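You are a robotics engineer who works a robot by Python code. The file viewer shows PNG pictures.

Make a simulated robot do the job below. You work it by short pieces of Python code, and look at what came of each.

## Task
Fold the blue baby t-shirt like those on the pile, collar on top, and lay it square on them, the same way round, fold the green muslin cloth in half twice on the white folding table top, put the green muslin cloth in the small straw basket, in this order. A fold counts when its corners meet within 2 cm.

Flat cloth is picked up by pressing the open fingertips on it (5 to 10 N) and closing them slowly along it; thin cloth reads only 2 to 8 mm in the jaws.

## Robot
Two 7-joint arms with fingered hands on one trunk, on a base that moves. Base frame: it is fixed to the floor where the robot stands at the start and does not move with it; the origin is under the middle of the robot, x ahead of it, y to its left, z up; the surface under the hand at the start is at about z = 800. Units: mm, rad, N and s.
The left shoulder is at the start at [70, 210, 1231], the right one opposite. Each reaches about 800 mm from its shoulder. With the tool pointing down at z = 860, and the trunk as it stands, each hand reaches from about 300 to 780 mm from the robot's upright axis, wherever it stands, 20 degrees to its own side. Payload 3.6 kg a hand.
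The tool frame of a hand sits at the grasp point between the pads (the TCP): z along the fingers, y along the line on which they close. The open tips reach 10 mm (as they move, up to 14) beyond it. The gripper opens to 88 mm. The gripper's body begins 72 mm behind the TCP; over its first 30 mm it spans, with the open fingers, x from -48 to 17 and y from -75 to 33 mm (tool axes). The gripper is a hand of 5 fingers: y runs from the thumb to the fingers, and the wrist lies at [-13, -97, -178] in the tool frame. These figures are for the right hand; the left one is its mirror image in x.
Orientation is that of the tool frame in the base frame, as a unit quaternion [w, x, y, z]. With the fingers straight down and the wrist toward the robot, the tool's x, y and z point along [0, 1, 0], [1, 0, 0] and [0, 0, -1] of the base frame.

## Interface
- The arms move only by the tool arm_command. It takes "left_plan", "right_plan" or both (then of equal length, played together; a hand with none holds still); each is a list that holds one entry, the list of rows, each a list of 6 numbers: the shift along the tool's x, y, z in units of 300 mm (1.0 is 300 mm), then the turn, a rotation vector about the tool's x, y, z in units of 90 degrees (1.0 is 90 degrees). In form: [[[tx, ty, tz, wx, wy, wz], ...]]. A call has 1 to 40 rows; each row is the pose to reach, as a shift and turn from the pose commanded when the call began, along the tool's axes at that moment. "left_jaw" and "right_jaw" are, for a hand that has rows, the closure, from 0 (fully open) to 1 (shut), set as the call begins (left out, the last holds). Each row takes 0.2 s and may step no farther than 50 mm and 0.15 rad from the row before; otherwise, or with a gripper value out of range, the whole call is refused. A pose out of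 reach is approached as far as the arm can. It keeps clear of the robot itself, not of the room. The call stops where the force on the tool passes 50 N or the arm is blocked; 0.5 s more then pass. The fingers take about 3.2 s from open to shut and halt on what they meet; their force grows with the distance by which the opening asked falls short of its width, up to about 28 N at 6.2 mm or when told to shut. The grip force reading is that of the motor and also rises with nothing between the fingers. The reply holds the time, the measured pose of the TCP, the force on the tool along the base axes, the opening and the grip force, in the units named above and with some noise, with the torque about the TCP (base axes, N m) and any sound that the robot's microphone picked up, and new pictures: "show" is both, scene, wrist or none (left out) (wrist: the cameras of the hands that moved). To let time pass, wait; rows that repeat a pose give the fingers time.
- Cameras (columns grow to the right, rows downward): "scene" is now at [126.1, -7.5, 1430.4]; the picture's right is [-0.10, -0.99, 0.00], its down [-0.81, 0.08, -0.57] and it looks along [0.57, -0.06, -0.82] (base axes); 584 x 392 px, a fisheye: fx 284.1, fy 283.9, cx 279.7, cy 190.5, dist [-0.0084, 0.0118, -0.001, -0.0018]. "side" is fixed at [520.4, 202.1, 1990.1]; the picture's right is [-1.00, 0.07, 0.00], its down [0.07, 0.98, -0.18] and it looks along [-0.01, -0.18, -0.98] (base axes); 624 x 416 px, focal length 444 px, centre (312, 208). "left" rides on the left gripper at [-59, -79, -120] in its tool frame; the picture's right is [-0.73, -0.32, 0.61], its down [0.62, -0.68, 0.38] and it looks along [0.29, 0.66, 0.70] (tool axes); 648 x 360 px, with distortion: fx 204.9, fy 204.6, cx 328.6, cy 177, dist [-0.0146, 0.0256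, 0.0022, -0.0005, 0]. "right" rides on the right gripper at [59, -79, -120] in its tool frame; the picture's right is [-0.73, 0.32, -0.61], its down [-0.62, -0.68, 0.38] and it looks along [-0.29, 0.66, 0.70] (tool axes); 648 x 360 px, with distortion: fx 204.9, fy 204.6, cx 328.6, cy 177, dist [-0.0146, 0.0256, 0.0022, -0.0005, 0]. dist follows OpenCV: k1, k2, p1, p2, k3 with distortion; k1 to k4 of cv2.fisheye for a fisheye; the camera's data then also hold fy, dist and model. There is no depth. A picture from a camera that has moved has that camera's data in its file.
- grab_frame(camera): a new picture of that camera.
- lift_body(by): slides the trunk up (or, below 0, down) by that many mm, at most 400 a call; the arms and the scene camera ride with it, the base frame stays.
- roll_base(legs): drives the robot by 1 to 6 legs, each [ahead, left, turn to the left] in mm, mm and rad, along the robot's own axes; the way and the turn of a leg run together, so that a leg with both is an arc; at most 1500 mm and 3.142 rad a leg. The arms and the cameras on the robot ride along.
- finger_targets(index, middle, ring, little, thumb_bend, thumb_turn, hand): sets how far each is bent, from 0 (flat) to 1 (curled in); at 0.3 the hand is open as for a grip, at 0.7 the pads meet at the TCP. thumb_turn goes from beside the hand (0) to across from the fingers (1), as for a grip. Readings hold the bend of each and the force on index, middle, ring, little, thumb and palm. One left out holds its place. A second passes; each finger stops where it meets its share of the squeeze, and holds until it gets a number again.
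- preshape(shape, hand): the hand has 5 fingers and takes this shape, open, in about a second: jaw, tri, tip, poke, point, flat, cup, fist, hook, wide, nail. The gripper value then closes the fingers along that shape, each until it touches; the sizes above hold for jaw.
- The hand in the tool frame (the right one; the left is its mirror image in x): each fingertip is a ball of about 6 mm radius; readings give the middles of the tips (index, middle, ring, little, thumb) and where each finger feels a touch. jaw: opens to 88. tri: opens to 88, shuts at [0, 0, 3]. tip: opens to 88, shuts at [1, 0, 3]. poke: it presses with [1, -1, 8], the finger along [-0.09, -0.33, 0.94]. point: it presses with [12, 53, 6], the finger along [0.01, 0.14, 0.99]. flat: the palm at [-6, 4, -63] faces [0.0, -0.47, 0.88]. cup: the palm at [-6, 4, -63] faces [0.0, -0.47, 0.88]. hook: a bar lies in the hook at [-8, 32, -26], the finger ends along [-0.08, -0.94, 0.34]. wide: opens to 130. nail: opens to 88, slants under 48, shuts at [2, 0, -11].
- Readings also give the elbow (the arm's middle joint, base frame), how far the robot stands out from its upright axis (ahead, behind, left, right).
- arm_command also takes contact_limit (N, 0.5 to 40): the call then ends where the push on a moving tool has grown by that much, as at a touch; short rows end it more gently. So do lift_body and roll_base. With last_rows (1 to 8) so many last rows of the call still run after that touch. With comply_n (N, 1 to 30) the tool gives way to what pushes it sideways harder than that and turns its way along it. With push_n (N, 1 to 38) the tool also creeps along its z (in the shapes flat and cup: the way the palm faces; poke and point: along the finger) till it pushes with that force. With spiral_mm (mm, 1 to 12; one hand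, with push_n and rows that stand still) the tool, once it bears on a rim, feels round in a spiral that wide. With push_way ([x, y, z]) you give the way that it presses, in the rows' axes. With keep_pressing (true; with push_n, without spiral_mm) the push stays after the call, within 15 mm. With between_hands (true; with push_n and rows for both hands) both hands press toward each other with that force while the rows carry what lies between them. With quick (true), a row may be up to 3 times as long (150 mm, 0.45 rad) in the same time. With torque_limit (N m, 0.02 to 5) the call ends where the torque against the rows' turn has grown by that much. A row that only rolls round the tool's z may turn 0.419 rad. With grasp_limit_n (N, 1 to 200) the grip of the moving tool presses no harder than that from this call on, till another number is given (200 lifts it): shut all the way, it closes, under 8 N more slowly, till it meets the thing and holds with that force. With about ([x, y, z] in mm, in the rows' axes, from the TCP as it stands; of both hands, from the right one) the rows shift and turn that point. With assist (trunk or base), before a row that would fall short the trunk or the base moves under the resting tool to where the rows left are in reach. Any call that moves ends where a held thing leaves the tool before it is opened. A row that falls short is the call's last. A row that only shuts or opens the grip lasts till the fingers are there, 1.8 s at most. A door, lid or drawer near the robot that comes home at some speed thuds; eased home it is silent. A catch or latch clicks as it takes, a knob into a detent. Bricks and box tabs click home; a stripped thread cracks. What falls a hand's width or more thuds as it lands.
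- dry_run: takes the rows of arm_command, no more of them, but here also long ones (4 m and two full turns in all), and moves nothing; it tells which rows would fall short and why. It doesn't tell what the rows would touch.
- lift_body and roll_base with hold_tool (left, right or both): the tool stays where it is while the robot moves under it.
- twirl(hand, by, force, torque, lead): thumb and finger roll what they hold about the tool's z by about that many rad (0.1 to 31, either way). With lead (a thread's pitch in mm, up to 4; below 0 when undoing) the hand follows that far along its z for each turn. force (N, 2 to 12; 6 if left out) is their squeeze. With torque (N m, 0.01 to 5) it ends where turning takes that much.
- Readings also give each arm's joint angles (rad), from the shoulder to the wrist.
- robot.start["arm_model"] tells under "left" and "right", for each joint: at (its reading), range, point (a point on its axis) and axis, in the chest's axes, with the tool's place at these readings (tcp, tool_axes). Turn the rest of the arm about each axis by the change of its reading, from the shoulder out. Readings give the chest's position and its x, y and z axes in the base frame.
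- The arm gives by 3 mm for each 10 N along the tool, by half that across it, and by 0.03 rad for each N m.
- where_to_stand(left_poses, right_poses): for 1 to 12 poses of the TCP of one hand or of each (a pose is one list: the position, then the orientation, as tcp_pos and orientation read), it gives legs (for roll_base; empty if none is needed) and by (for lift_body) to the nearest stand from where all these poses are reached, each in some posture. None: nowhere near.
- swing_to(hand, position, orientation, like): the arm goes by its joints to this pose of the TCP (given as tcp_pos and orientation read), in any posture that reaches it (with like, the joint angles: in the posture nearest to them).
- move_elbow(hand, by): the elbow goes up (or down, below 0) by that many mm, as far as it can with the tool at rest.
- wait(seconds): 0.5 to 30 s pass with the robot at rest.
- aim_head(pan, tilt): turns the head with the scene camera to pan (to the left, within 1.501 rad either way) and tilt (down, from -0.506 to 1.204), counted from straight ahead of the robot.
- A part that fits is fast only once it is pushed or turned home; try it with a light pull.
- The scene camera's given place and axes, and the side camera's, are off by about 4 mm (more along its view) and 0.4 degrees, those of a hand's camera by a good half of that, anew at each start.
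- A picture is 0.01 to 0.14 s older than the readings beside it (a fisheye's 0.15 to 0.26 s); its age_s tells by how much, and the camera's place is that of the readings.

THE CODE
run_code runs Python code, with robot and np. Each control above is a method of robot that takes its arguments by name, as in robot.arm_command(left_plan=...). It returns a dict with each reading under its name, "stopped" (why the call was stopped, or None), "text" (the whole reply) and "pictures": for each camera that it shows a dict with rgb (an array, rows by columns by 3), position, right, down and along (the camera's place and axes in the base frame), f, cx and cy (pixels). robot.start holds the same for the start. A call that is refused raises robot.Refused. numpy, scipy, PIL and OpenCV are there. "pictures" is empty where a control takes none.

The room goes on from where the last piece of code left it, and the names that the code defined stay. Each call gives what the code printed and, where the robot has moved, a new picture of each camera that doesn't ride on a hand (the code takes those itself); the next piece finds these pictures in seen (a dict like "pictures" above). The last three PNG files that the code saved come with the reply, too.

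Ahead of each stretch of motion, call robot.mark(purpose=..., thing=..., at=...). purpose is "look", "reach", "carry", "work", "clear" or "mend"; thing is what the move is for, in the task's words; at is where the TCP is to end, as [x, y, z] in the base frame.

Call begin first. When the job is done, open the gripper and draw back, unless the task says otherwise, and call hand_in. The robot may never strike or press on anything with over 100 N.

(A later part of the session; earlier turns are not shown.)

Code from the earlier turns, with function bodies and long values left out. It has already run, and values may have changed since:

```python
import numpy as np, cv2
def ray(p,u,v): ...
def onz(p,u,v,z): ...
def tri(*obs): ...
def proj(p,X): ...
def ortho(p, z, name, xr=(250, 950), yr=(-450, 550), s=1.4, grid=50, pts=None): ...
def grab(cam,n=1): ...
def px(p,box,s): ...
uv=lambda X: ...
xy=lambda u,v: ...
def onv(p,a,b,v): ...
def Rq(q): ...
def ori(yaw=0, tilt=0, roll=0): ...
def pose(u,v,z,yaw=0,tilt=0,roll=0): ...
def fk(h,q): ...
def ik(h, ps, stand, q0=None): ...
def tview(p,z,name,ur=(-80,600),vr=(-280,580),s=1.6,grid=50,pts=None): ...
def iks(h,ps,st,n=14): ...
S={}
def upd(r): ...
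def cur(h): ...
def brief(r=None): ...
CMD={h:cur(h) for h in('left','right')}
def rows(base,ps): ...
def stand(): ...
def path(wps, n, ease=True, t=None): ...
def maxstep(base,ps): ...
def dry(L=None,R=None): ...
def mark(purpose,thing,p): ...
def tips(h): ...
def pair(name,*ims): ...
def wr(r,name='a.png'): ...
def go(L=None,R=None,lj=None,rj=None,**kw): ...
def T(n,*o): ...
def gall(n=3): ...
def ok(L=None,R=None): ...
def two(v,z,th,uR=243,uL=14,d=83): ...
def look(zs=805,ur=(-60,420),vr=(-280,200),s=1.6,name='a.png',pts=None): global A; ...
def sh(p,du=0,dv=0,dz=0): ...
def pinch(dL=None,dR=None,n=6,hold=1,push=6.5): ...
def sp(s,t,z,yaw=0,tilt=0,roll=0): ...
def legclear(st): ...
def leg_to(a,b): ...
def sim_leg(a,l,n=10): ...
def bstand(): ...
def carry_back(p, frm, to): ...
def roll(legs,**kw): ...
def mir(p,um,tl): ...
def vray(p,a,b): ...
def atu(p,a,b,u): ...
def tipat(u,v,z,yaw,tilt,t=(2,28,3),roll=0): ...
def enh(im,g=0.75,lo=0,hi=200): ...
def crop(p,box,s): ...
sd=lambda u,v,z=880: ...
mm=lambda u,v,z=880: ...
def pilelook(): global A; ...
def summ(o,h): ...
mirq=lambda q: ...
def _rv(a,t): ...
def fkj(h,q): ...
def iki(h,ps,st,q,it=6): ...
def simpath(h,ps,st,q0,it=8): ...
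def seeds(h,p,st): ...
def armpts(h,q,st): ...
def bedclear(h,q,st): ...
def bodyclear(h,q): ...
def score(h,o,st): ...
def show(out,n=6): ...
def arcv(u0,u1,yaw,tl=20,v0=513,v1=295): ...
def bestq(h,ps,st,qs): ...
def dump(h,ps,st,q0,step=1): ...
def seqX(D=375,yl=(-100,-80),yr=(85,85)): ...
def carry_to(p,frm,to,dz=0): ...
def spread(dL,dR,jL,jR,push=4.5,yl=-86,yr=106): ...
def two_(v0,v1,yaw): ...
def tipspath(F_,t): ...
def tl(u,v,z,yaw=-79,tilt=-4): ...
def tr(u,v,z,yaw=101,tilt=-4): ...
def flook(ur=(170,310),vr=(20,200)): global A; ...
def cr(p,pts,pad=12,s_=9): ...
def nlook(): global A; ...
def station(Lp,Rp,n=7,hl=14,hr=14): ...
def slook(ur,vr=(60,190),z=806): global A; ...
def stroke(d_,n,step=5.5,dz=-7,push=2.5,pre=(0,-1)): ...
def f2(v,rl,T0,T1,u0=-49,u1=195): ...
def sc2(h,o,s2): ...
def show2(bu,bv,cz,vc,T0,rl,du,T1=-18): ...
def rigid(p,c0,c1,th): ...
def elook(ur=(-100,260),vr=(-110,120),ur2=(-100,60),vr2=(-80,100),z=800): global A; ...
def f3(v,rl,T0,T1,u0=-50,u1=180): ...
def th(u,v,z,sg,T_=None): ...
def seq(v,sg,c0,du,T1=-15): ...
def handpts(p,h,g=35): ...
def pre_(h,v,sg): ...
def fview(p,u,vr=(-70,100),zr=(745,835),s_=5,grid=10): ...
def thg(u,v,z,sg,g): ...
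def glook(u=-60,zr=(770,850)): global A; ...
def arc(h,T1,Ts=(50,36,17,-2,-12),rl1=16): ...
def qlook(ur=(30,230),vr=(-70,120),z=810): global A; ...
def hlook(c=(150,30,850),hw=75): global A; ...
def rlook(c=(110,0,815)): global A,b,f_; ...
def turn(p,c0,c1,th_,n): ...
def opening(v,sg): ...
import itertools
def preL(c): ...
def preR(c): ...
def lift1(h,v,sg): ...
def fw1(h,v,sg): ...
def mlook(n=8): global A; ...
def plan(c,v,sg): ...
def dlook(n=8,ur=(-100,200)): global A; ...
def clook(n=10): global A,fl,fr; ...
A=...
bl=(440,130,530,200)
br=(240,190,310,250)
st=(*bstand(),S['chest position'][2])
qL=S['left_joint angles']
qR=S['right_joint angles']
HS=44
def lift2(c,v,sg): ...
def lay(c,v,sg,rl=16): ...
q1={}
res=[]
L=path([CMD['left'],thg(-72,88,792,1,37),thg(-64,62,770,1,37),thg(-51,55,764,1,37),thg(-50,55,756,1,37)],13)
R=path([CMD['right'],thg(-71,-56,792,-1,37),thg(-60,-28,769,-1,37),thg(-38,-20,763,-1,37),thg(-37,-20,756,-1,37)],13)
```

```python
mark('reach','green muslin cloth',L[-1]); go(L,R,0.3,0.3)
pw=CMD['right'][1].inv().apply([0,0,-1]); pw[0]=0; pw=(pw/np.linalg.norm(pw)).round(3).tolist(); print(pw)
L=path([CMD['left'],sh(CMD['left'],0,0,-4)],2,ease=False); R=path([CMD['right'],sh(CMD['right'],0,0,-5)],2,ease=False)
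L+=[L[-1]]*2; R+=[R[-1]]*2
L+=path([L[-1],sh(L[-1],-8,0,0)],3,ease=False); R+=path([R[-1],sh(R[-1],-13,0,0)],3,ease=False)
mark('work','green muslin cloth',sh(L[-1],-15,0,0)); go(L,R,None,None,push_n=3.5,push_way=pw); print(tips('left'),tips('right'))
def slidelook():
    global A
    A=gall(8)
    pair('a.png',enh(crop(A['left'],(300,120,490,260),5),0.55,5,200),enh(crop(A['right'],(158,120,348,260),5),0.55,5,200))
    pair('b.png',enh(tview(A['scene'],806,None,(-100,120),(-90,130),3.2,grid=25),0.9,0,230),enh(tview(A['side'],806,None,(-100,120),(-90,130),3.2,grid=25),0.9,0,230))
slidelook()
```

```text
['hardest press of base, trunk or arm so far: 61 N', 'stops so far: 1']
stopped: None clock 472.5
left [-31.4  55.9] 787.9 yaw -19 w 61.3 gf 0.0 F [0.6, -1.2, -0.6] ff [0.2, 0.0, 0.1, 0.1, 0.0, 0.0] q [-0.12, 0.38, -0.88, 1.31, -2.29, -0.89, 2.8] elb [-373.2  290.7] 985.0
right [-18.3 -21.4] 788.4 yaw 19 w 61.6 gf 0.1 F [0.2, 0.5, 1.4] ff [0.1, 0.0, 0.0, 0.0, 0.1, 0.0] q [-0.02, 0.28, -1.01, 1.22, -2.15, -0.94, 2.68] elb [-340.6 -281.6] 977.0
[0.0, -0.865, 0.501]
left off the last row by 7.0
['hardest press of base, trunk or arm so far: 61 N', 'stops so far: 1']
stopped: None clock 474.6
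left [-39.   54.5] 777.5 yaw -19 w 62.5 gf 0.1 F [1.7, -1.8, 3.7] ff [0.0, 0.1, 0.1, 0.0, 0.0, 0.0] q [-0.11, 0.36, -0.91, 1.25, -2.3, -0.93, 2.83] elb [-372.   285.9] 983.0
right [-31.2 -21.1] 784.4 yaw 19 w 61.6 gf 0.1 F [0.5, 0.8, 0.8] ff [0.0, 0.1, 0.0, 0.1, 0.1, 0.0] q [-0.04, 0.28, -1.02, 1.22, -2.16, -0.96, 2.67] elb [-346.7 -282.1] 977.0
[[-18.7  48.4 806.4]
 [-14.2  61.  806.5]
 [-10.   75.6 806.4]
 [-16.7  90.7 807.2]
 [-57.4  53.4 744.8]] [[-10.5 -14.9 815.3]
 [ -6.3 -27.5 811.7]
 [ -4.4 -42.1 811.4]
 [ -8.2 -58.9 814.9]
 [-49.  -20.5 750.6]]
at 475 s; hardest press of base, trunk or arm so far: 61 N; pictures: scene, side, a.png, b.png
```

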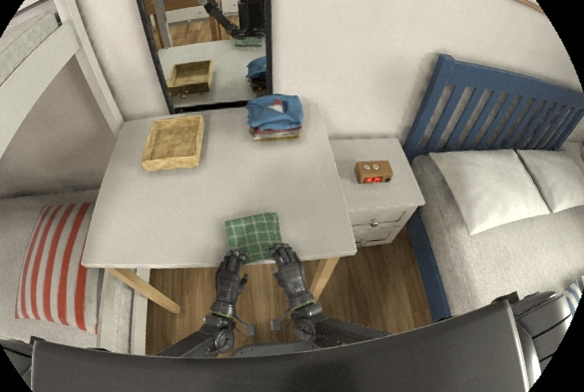

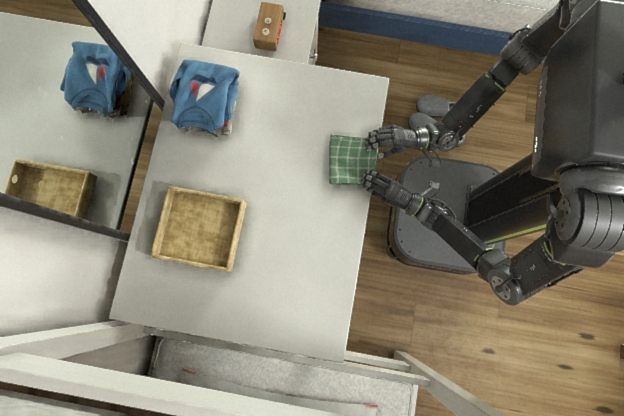

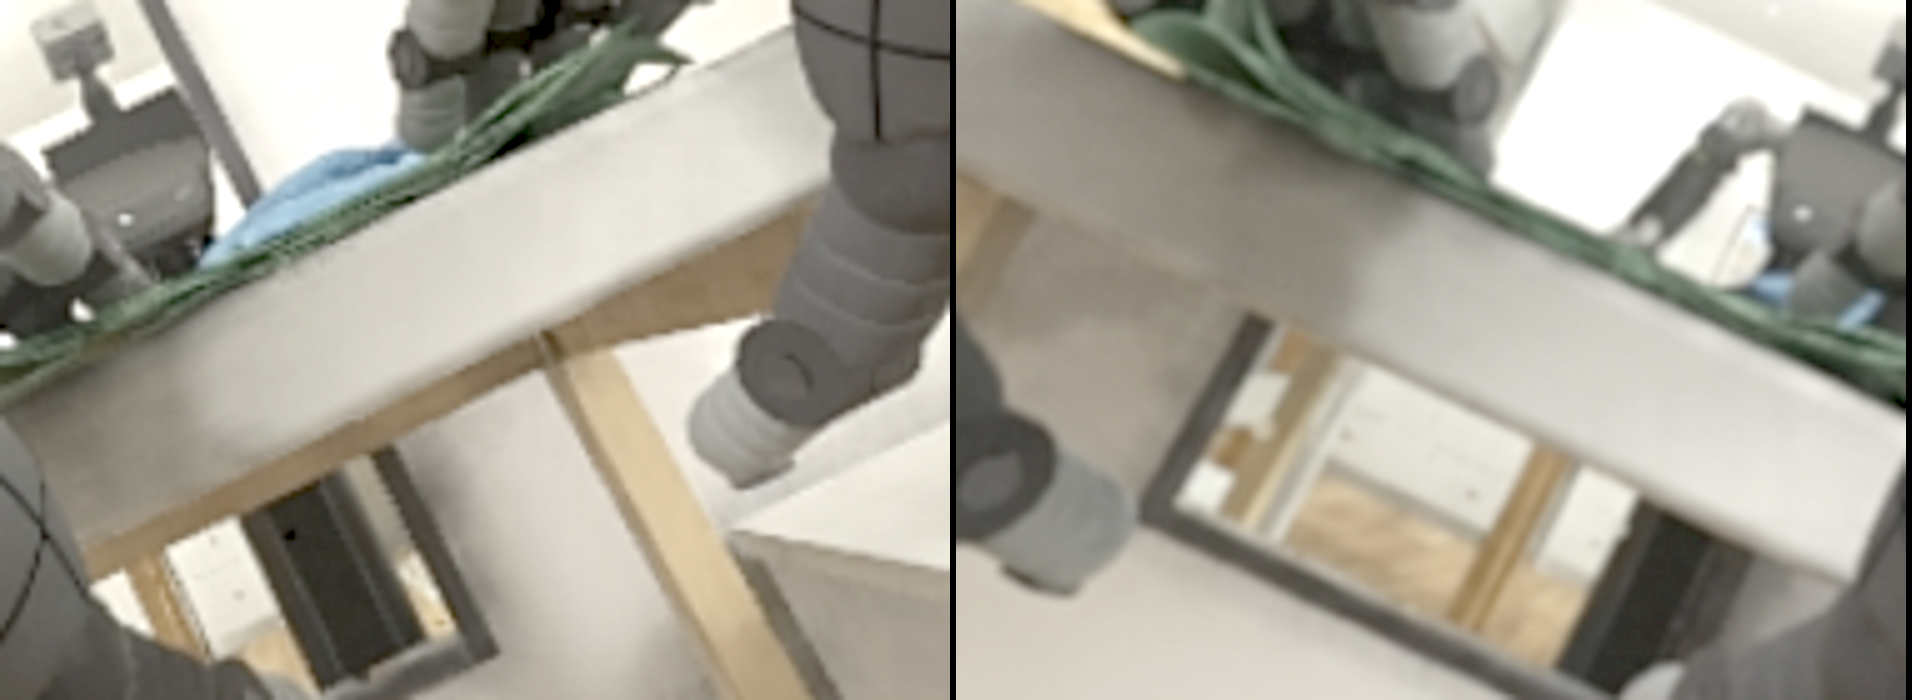

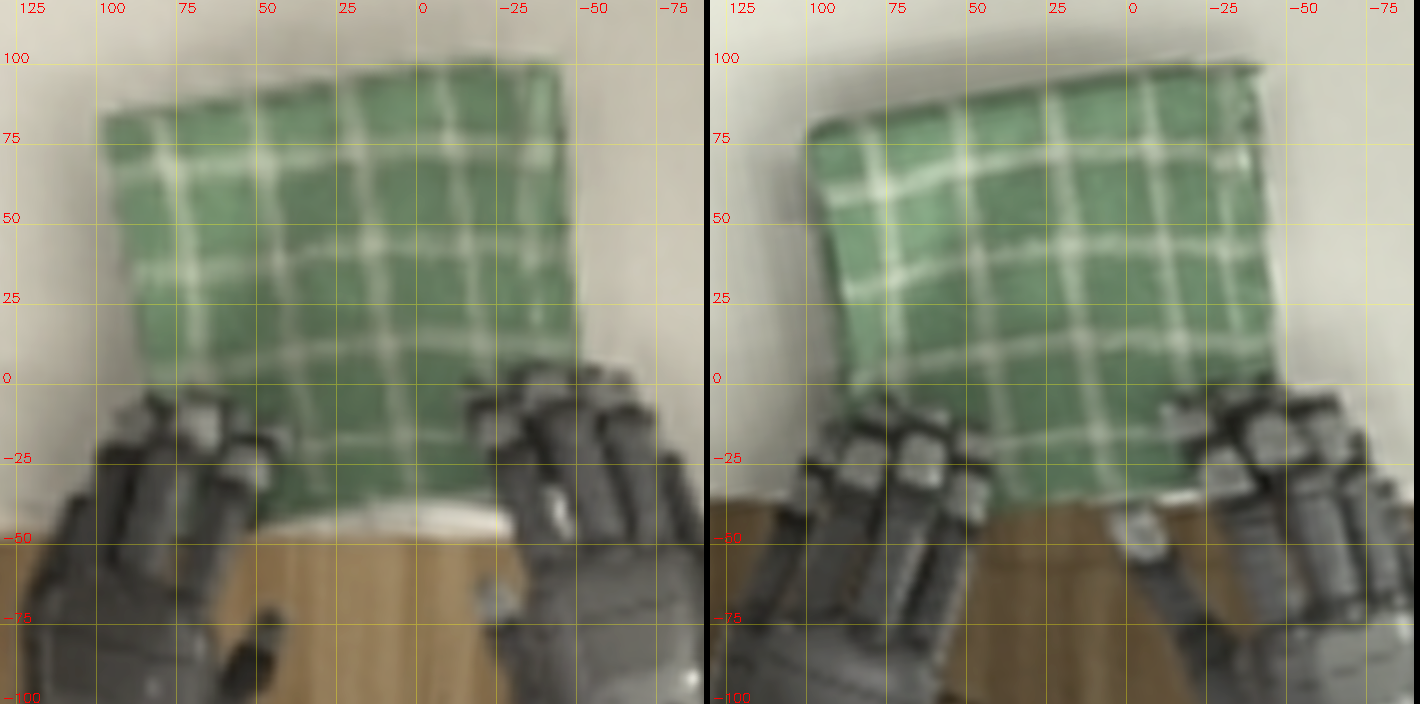

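```python
c=CMD['right']; print(uv(c[0]),c[0][2])
R=path([c,sh(c,1,0,8),sh(c,11,0,8),sh(c,12,0,-6.3)],7,ease=False,t=[0,1.5,3.5,7]); R+=[R[-1]]
mark('work','green muslin cloth',R[-1]); go(None,R); print(tips('right'),S['right_force'])
```

```text
[-31.2 -21.1] 784.4
['hardest press of base, trunk or arm so far: 61 N', 'stops so far: 1']
stopped: None clock 476.7
left [-39.3  54.7] 779.0 yaw -19 w 61.6 gf 0.0 F [1.6, -1.5, 6.3] ff [0.0, 0.1, 0.1, 0.0, 0.1, 0.0] q [-0.11, 0.36, -0.9, 1.25, -2.3, -0.93, 2.82] elb [-372.   285.9] 983.0
right [-19.8 -21.2] 779.0 yaw 19 w 62.2 gf 0.0 F [-0.6, 0.4, 2.5] ff [0.0, 0.0, 0.0, 0.0, 0.0, 0.0] q [0.0, 0.26, -1.03, 1.16, -2.16, -0.97, 2.7] elb [-335.8 -276.3] 976.0
[[  0.8 -15.  810. ]
 [  4.7 -27.8 808.3]
 [  7.6 -42.2 806.6]
 [  2.9 -58.9 809.6]
 [-37.6 -20.5 745.2]] [-0.6, 0.4, 2.5]
at 477 s; hardest press of base, trunk or arm so far: 61 N; pictures: scene, side
```

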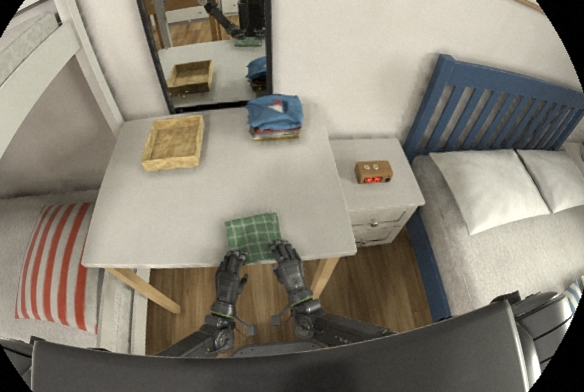

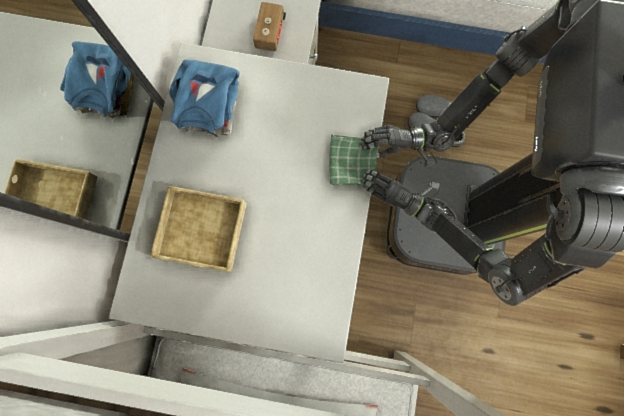

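```python
cl=CMD['left'];cr=CMD['right']
L=[cl]+path([cl,sh(cl,-15,0,0)],9); R=[sh(cr,0,0,-1.8)]+path([sh(cr,0,0,-1.8),sh(cr,-34,0,-1.8)],9)
mark('work','green muslin cloth',L[-1]); go(L,R,None,None,push_n=3.5,push_way=pw); print(tips('left'),tips('right'))
slidelook()
```

```text
right off the last row by 3.3
['hardest press of base, trunk or arm so far: 61 N', 'stops so far: 1']
stopped: None clock 479.4
left [-54.   55.5] 780.1 yaw -19 w 61.2 gf 0.0 F [1.6, -1.6, 3.5] ff [0.0, 0.0, 0.0, 0.0, 0.0, 0.0] q [-0.15, 0.38, -0.91, 1.29, -2.3, -0.94, 2.8] elb [-381.4  290.7] 985.0
right [-53.1 -21.8] 779.5 yaw 19 w 62.2 gf 0.1 F [0.4, 0.0, 4.5] ff [0.0, 0.0, 0.1, 0.0, 0.1, 0.0] q [-0.07, 0.29, -1.05, 1.22, -2.16, -1.01, 2.67] elb [-356.4 -284.5] 977.0
[[-33.7  49.4 809.1]
 [-29.2  63.1 807.3]
 [-26.9  77.1 807.3]
 [-31.7  91.6 809.8]
 [-72.4  54.4 747.4]] [[-32.5 -15.5 810.5]
 [-27.4 -28.8 807.7]
 [-26.9 -43.  806.3]
 [-30.3 -59.5 810.1]
 [-70.8 -21.2 745.7]]
at 479 s; hardest press of base, trunk or arm so far: 61 N; pictures: scene, side, a.png, b.png
```

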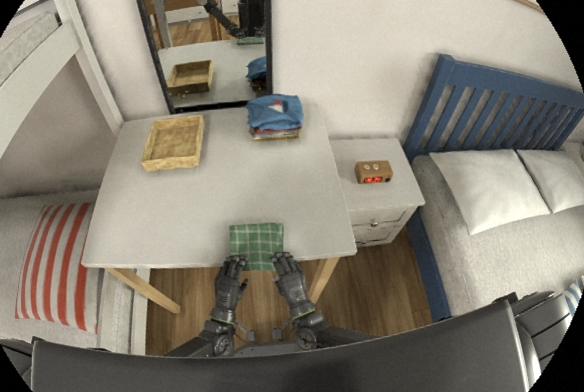

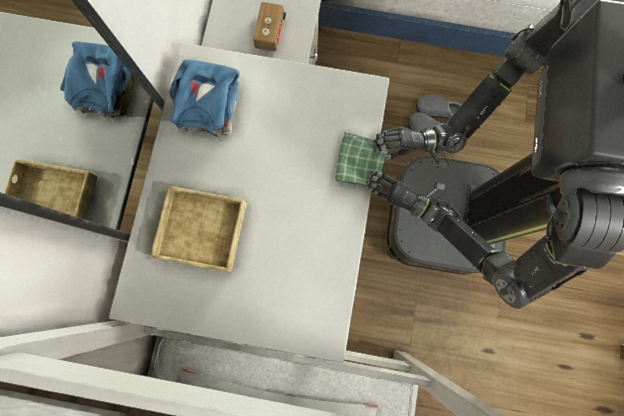

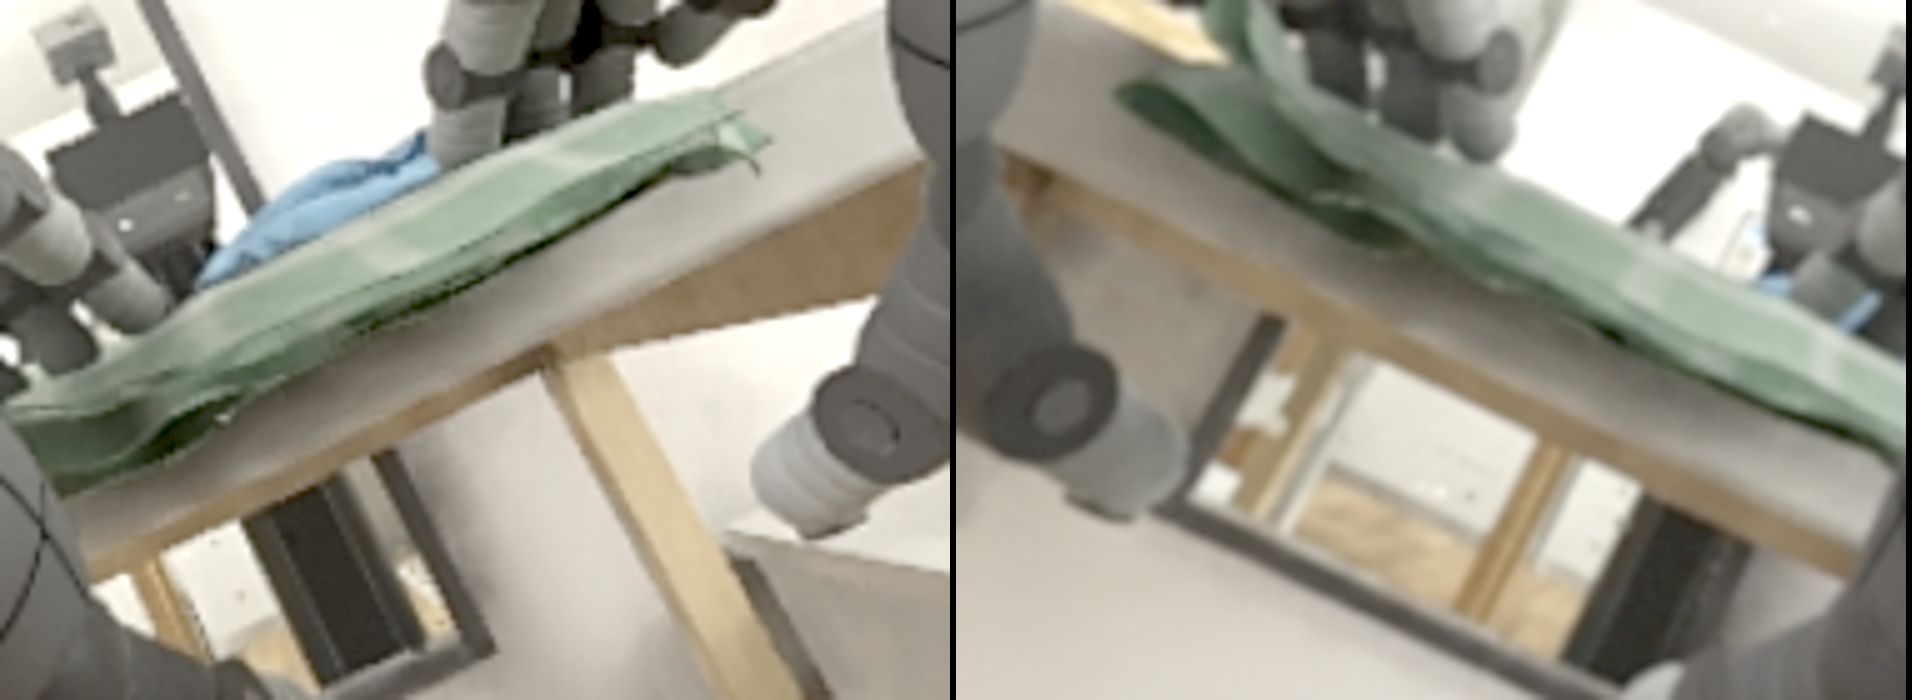

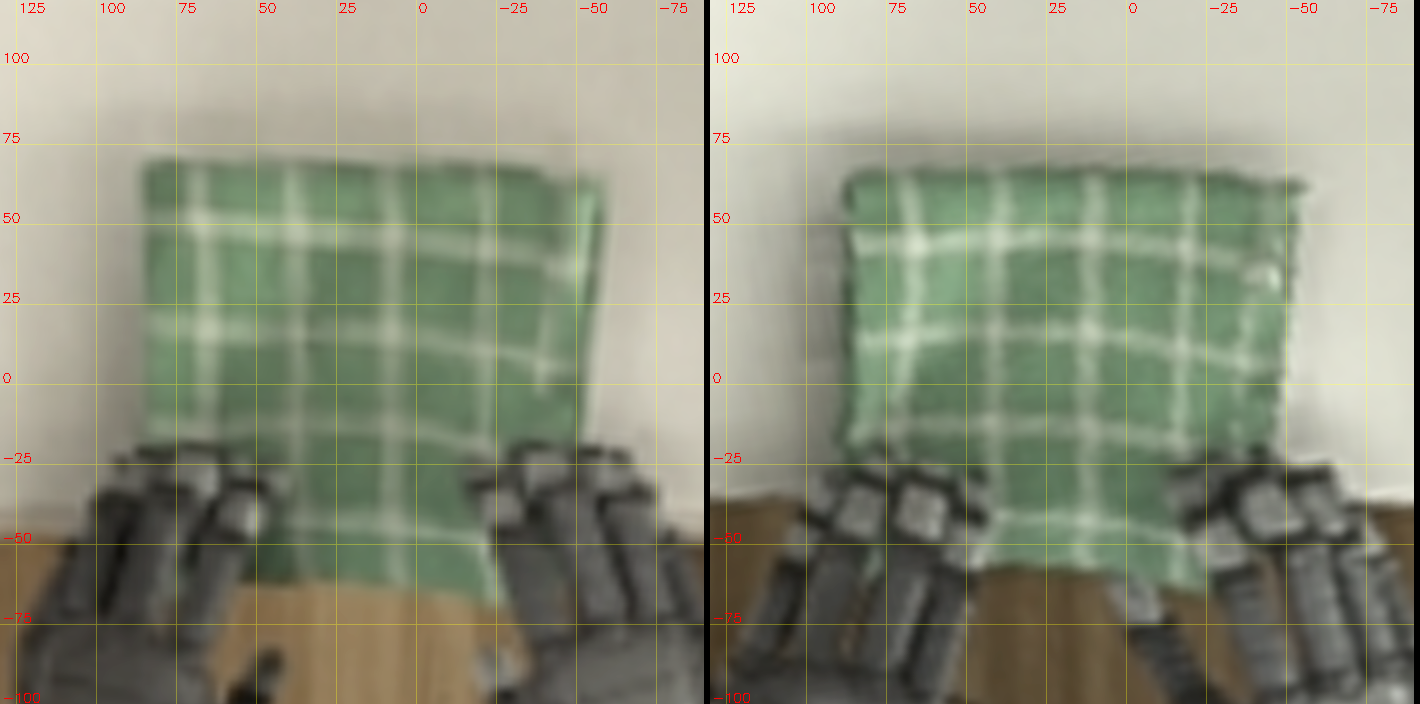

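```python
A=gall(12)
pair('a.png',fview(A['left'],-56,(-70,110),(745,825),5))
pair('b.png',fview(A['right'],-56,(-70,110),(745,825),5))
pair('c.png',enh(crop(A['left'],(410,125,470,170),16),0.55,5,200))
fl=px(A['left'],(300,120,490,260),5); fr=px(A['right'],(158,120,348,260),5)
T('white bit',fl(225,415),fr(1335-956,197)); T('low a',fl(345,350),fr(1505-956,288)); T('low b',fl(440,305),fr(1620-956,338))
```

```text
white bit [-82.8  44. ] 786.3 [0.5, 0.5]
low a [-66.  25.] 786.7 [0.3, 0.3]
low b [-59.3   8.7] 787.2 [0.2, 0.2]
at 479 s; hardest press of base, trunk or arm so far: 61 N; pictures: a.png, b.png, c.png
```

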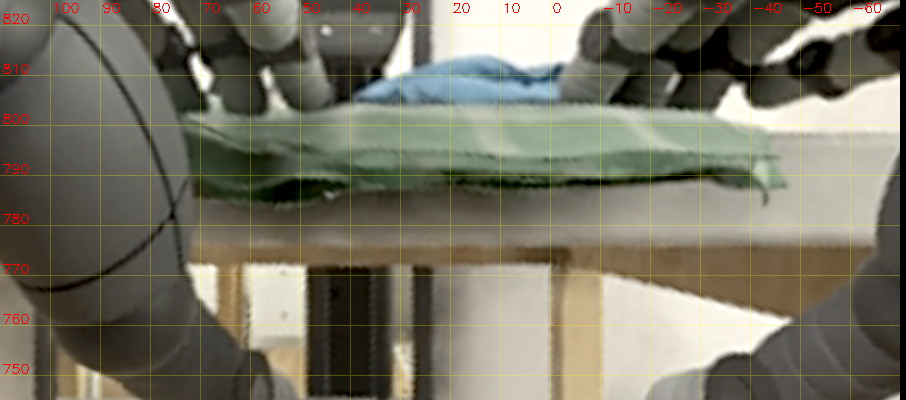

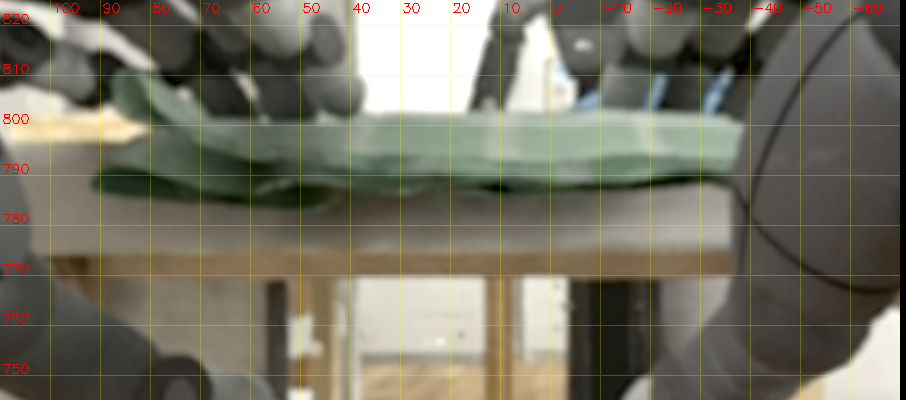

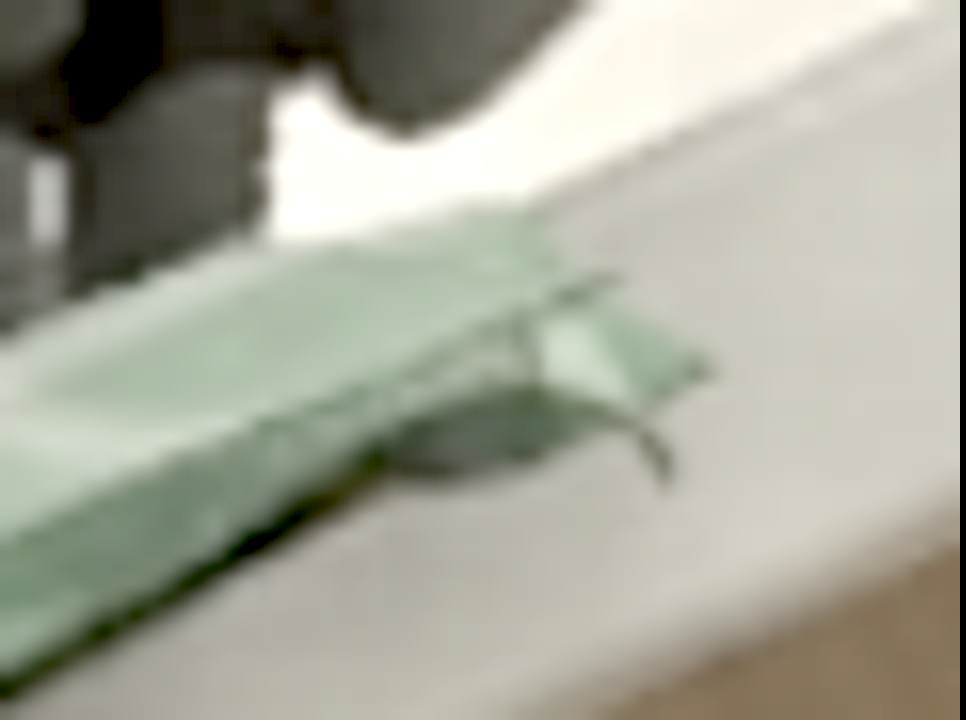

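```python
VL,VR=60,-32
L=path([CMD['left'],thg(-70,55,758,1,37),thg(-57,59,763,1,37),thg(-48,VL,768,1,37),thg(-49,VL,779,1,37),thg(-54,VL,788,1,37)],11)
R=path([CMD['right'],thg(-69,-22,757,-1,37),thg(-57,-29,763,-1,37),thg(-48,VR,768,-1,37),thg(-49,VR,779,-1,37),thg(-55,VR,788,-1,37)],11)
if ok(L,R):
    mark('reach','green muslin cloth',L[-1]); go(L,R); print(tips('left'),tips('right'))
    A=gall(8)
    pair('a.png',enh(crop(A['left'],(300,130,520,290),4),0.55,5,210),enh(crop(A['right'],(128,130,348,290),4),0.55,5,210))
    pair('b.png',fview(A['left'],-58,(-70,110),(765,845),4),fview(A['right'],-58,(-70,110),(765,845),4))
```

```text
['hardest press of base, trunk or arm so far: 61 N', 'stops so far: 1']
stopped: None clock 482.2
left [-36.4  60.2] 819.6 yaw -19 w 61.6 gf 0.0 F [0.7, -0.9, -0.9] ff [0.0, 0.0, 0.0, 0.0, 0.0, 0.0] q [-0.18, 0.44, -0.86, 1.5, -2.22, -0.82, 2.7] elb [-387.5  310.9] 993.0
right [-36.7 -33.2] 819.0 yaw 18 w 62.2 gf 0.0 F [0.4, 0.9, 0.7] ff [0.0, 0.0, 0.0, 0.0, 0.1, 0.1] q [-0.1, 0.38, -0.99, 1.46, -2.07, -0.89, 2.54] elb [-364.1 -311.2] 984.0
[[-16.   54.2 848.5]
 [-11.1  66.8 846.6]
 [ -9.3  81.9 846.7]
 [-14.   96.4 849.1]
 [-54.9  59.1 787. ]] [[-15.6 -27.1 849.7]
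 [-10.7 -40.4 846.7]
 [ -9.6 -54.7 846.3]
 [-13.8 -71.1 849.2]
 [-55.  -32.4 785.5]]
at 482 s; hardest press of base, trunk or arm so far: 61 N; pictures: scene, side, a.png, b.png
```

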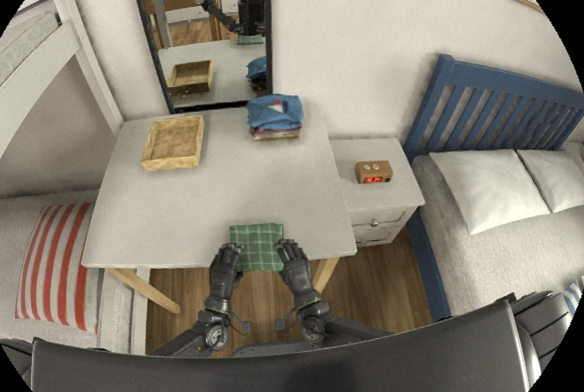

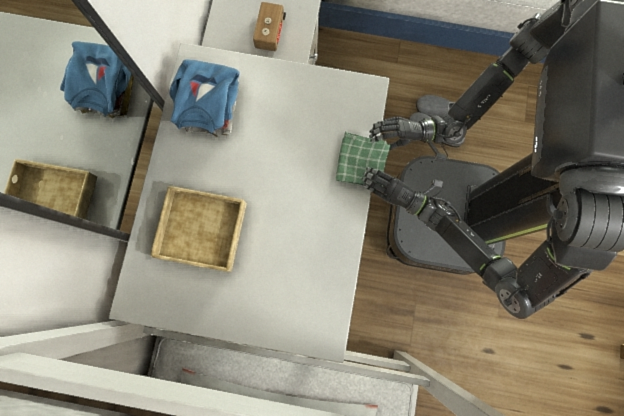

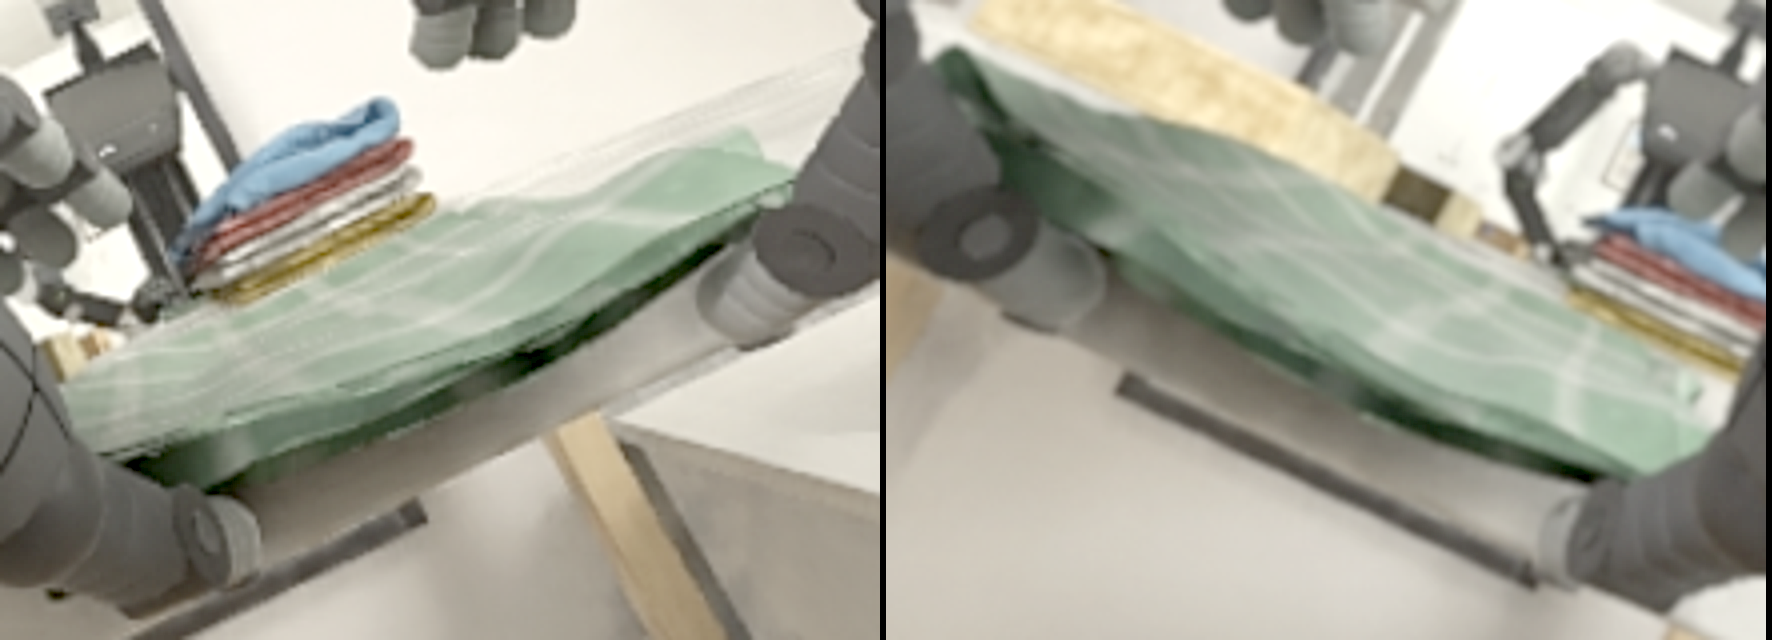

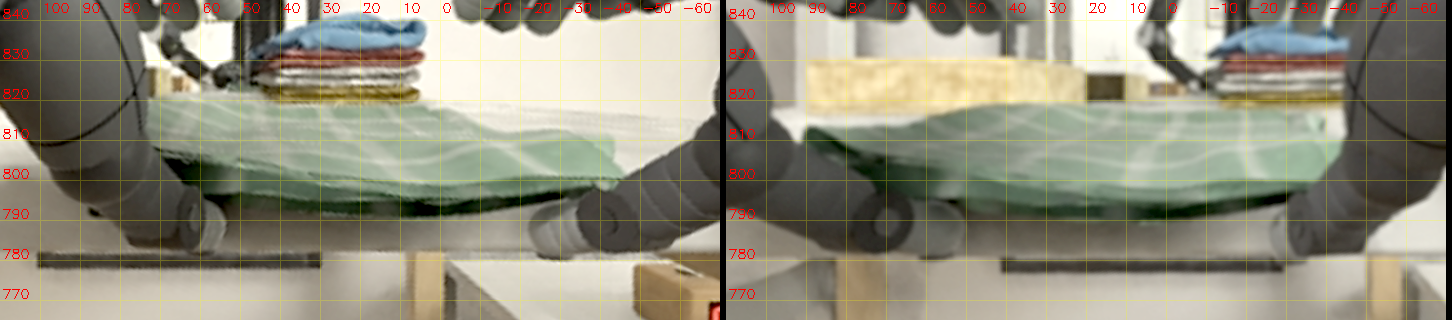

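```python
L=path([CMD['left'],sh(CMD['left'],-12.5,0,-7.5)],11,ease=False); R=path([CMD['right'],sh(CMD['right'],-13.5,0,-7)],11,ease=False)
L+=[L[-1]]; R+=[R[-1]]
if ok(L,R):
    go(L,R,1,1,grasp_limit_n=10); print(tips('left'),tips('right'))
    A=gall(8)
    pair('a.png',enh(crop(A['left'],(290,130,510,290),4),0.5,5,210),enh(crop(A['right'],(138,130,358,290),4),0.5,5,210))
    pair('b.png',fview(A['left'],-58,(-70,110),(775,845),4),fview(A['right'],-58,(-70,110),(775,845),4))
st=(*bstand(),S['chest position'][2]); qL=S['left_joint angles'];qR=S['right_joint angles']; print(st)
```

```text
['hardest press of base, trunk or arm so far: 61 N', 'stops so far: 1']
stopped: None clock 485.2
left [-49.2  59.8] 812.5 yaw -19 w 0.0 gf 9.9 F [-0.1, -1.0, 1.2] ff [0.0, 0.1, 0.0, 0.0, 0.0, 0.1] q [-0.19, 0.44, -0.88, 1.48, -2.23, -0.86, 2.71] elb [-391.7  310.8] 994.0
right [-50.3 -32.6] 812.4 yaw 18 w 0.0 gf 10.2 F [-0.1, 0.9, 1.0] ff [0.0, 0.1, 0.0, 0.0, 0.0, 0.0] q [-0.12, 0.38, -1.01, 1.44, -2.09, -0.92, 2.55] elb [-369.2 -311.5] 984.0
[[-48.4  51.6 812.6]
 [-42.9  69.5 808.8]
 [-41.9  80.9 806.1]
 [-45.7  96.3 810.7]
 [-51.4  58.1 801.4]] [[-47.7 -24.3 814.4]
 [-43.3 -39.5 808.4]
 [-43.6 -53.4 805.5]
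 [-46.4 -69.9 810.1]
 [-51.9 -30.1 803.9]]
(np.float64(-424.2), np.float64(-11.4), np.float64(0.2540242909689872), 1278.4)
at 486 s; hardest press of base, trunk or arm so far: 61 N; pictures: scene, side, a.png, b.png
```

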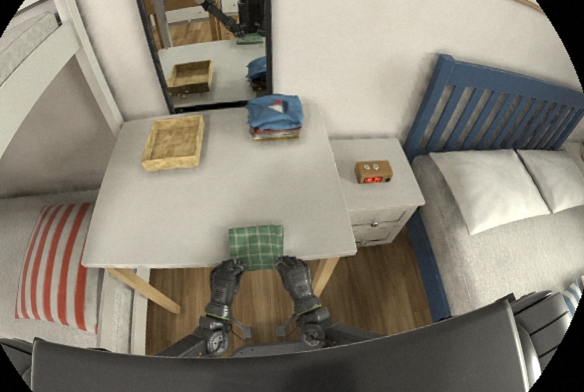

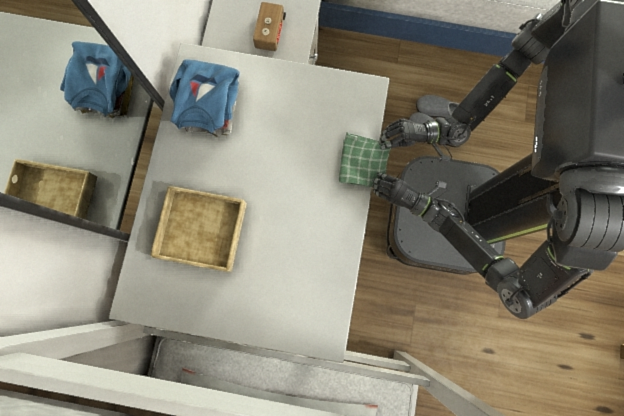

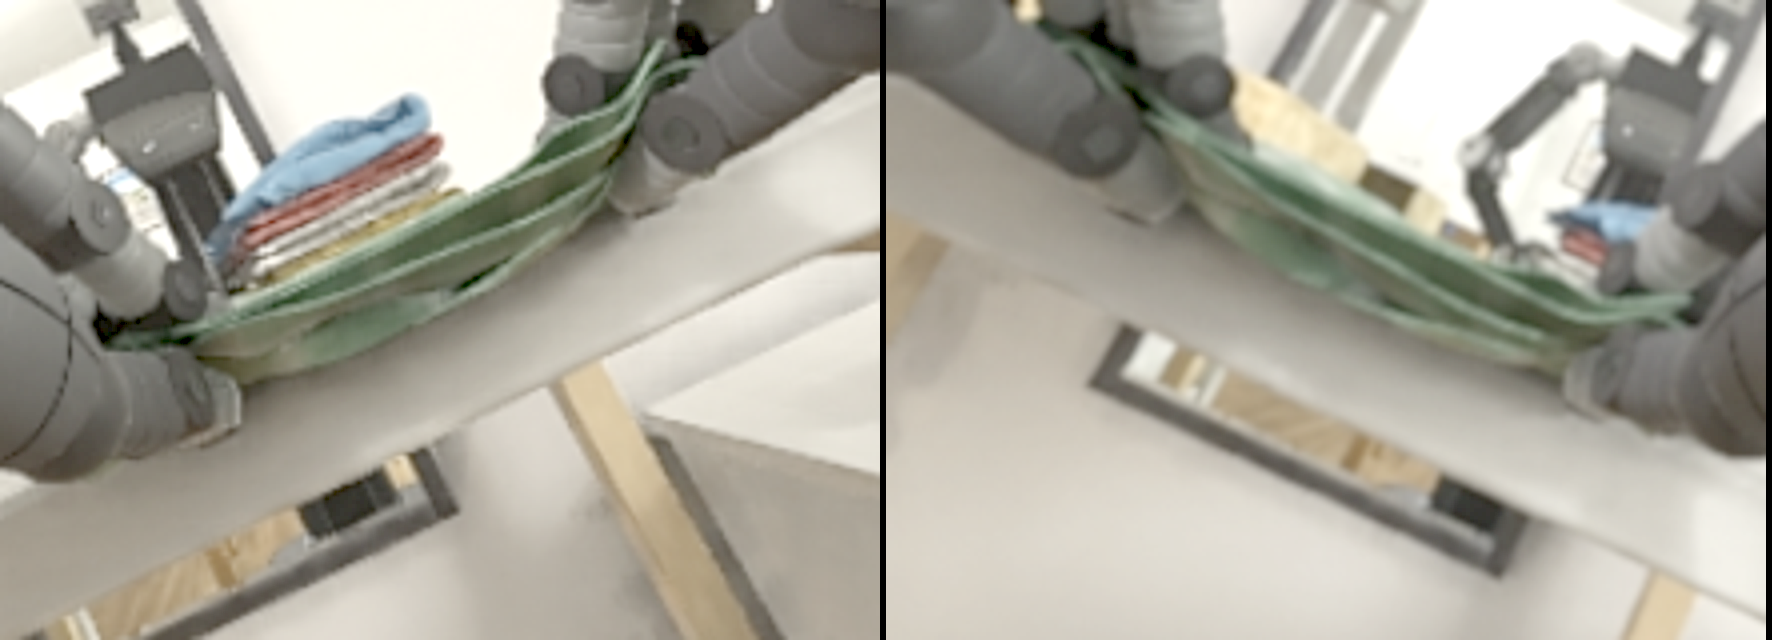

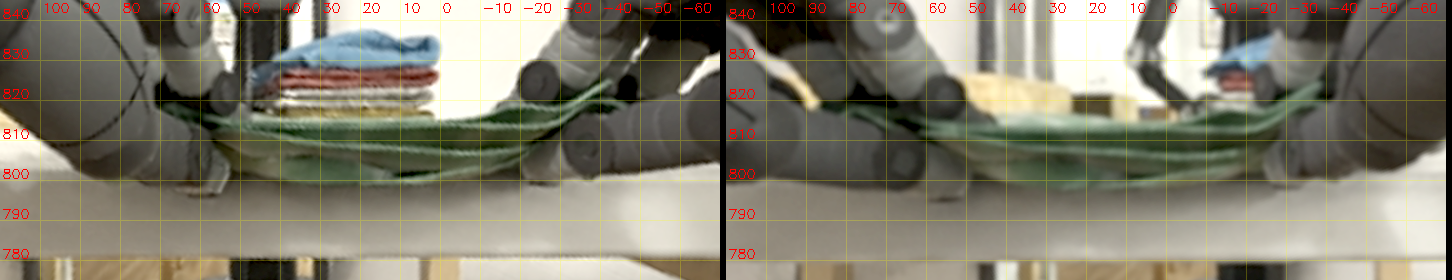

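```python
A=gall(16)
bl=(405,130,485,205); br=(275,180,355,245)
pair('a.png',enh(crop(A['left'],bl,11),0.5,5,190),enh(crop(A['right'],br,11),0.5,5,190))
fl=px(A['left'],bl,11); fr=px(A['right'],br,11)
bl2=(305,190,395,250); br2=(165,125,255,210)
pair('b.png',enh(crop(A['left'],bl2,10),0.5,5,190),enh(crop(A['right'],br2,10),0.5,5,190))
fl2=px(A['left'],bl2,10); fr2=px(A['right'],br2,10)
pair('c.png',enh(tview(A['scene'],808,None,(-100,100),(-90,130),3.4,grid=25),0.9,0,230),enh(tview(A['side'],808,None,(-100,100),(-90,130),3.4,grid=25),0.9,0,230))
```

```text
at 486 s; hardest press of base, trunk or arm so far: 61 N; pictures: a.png, b.png, c.png
```

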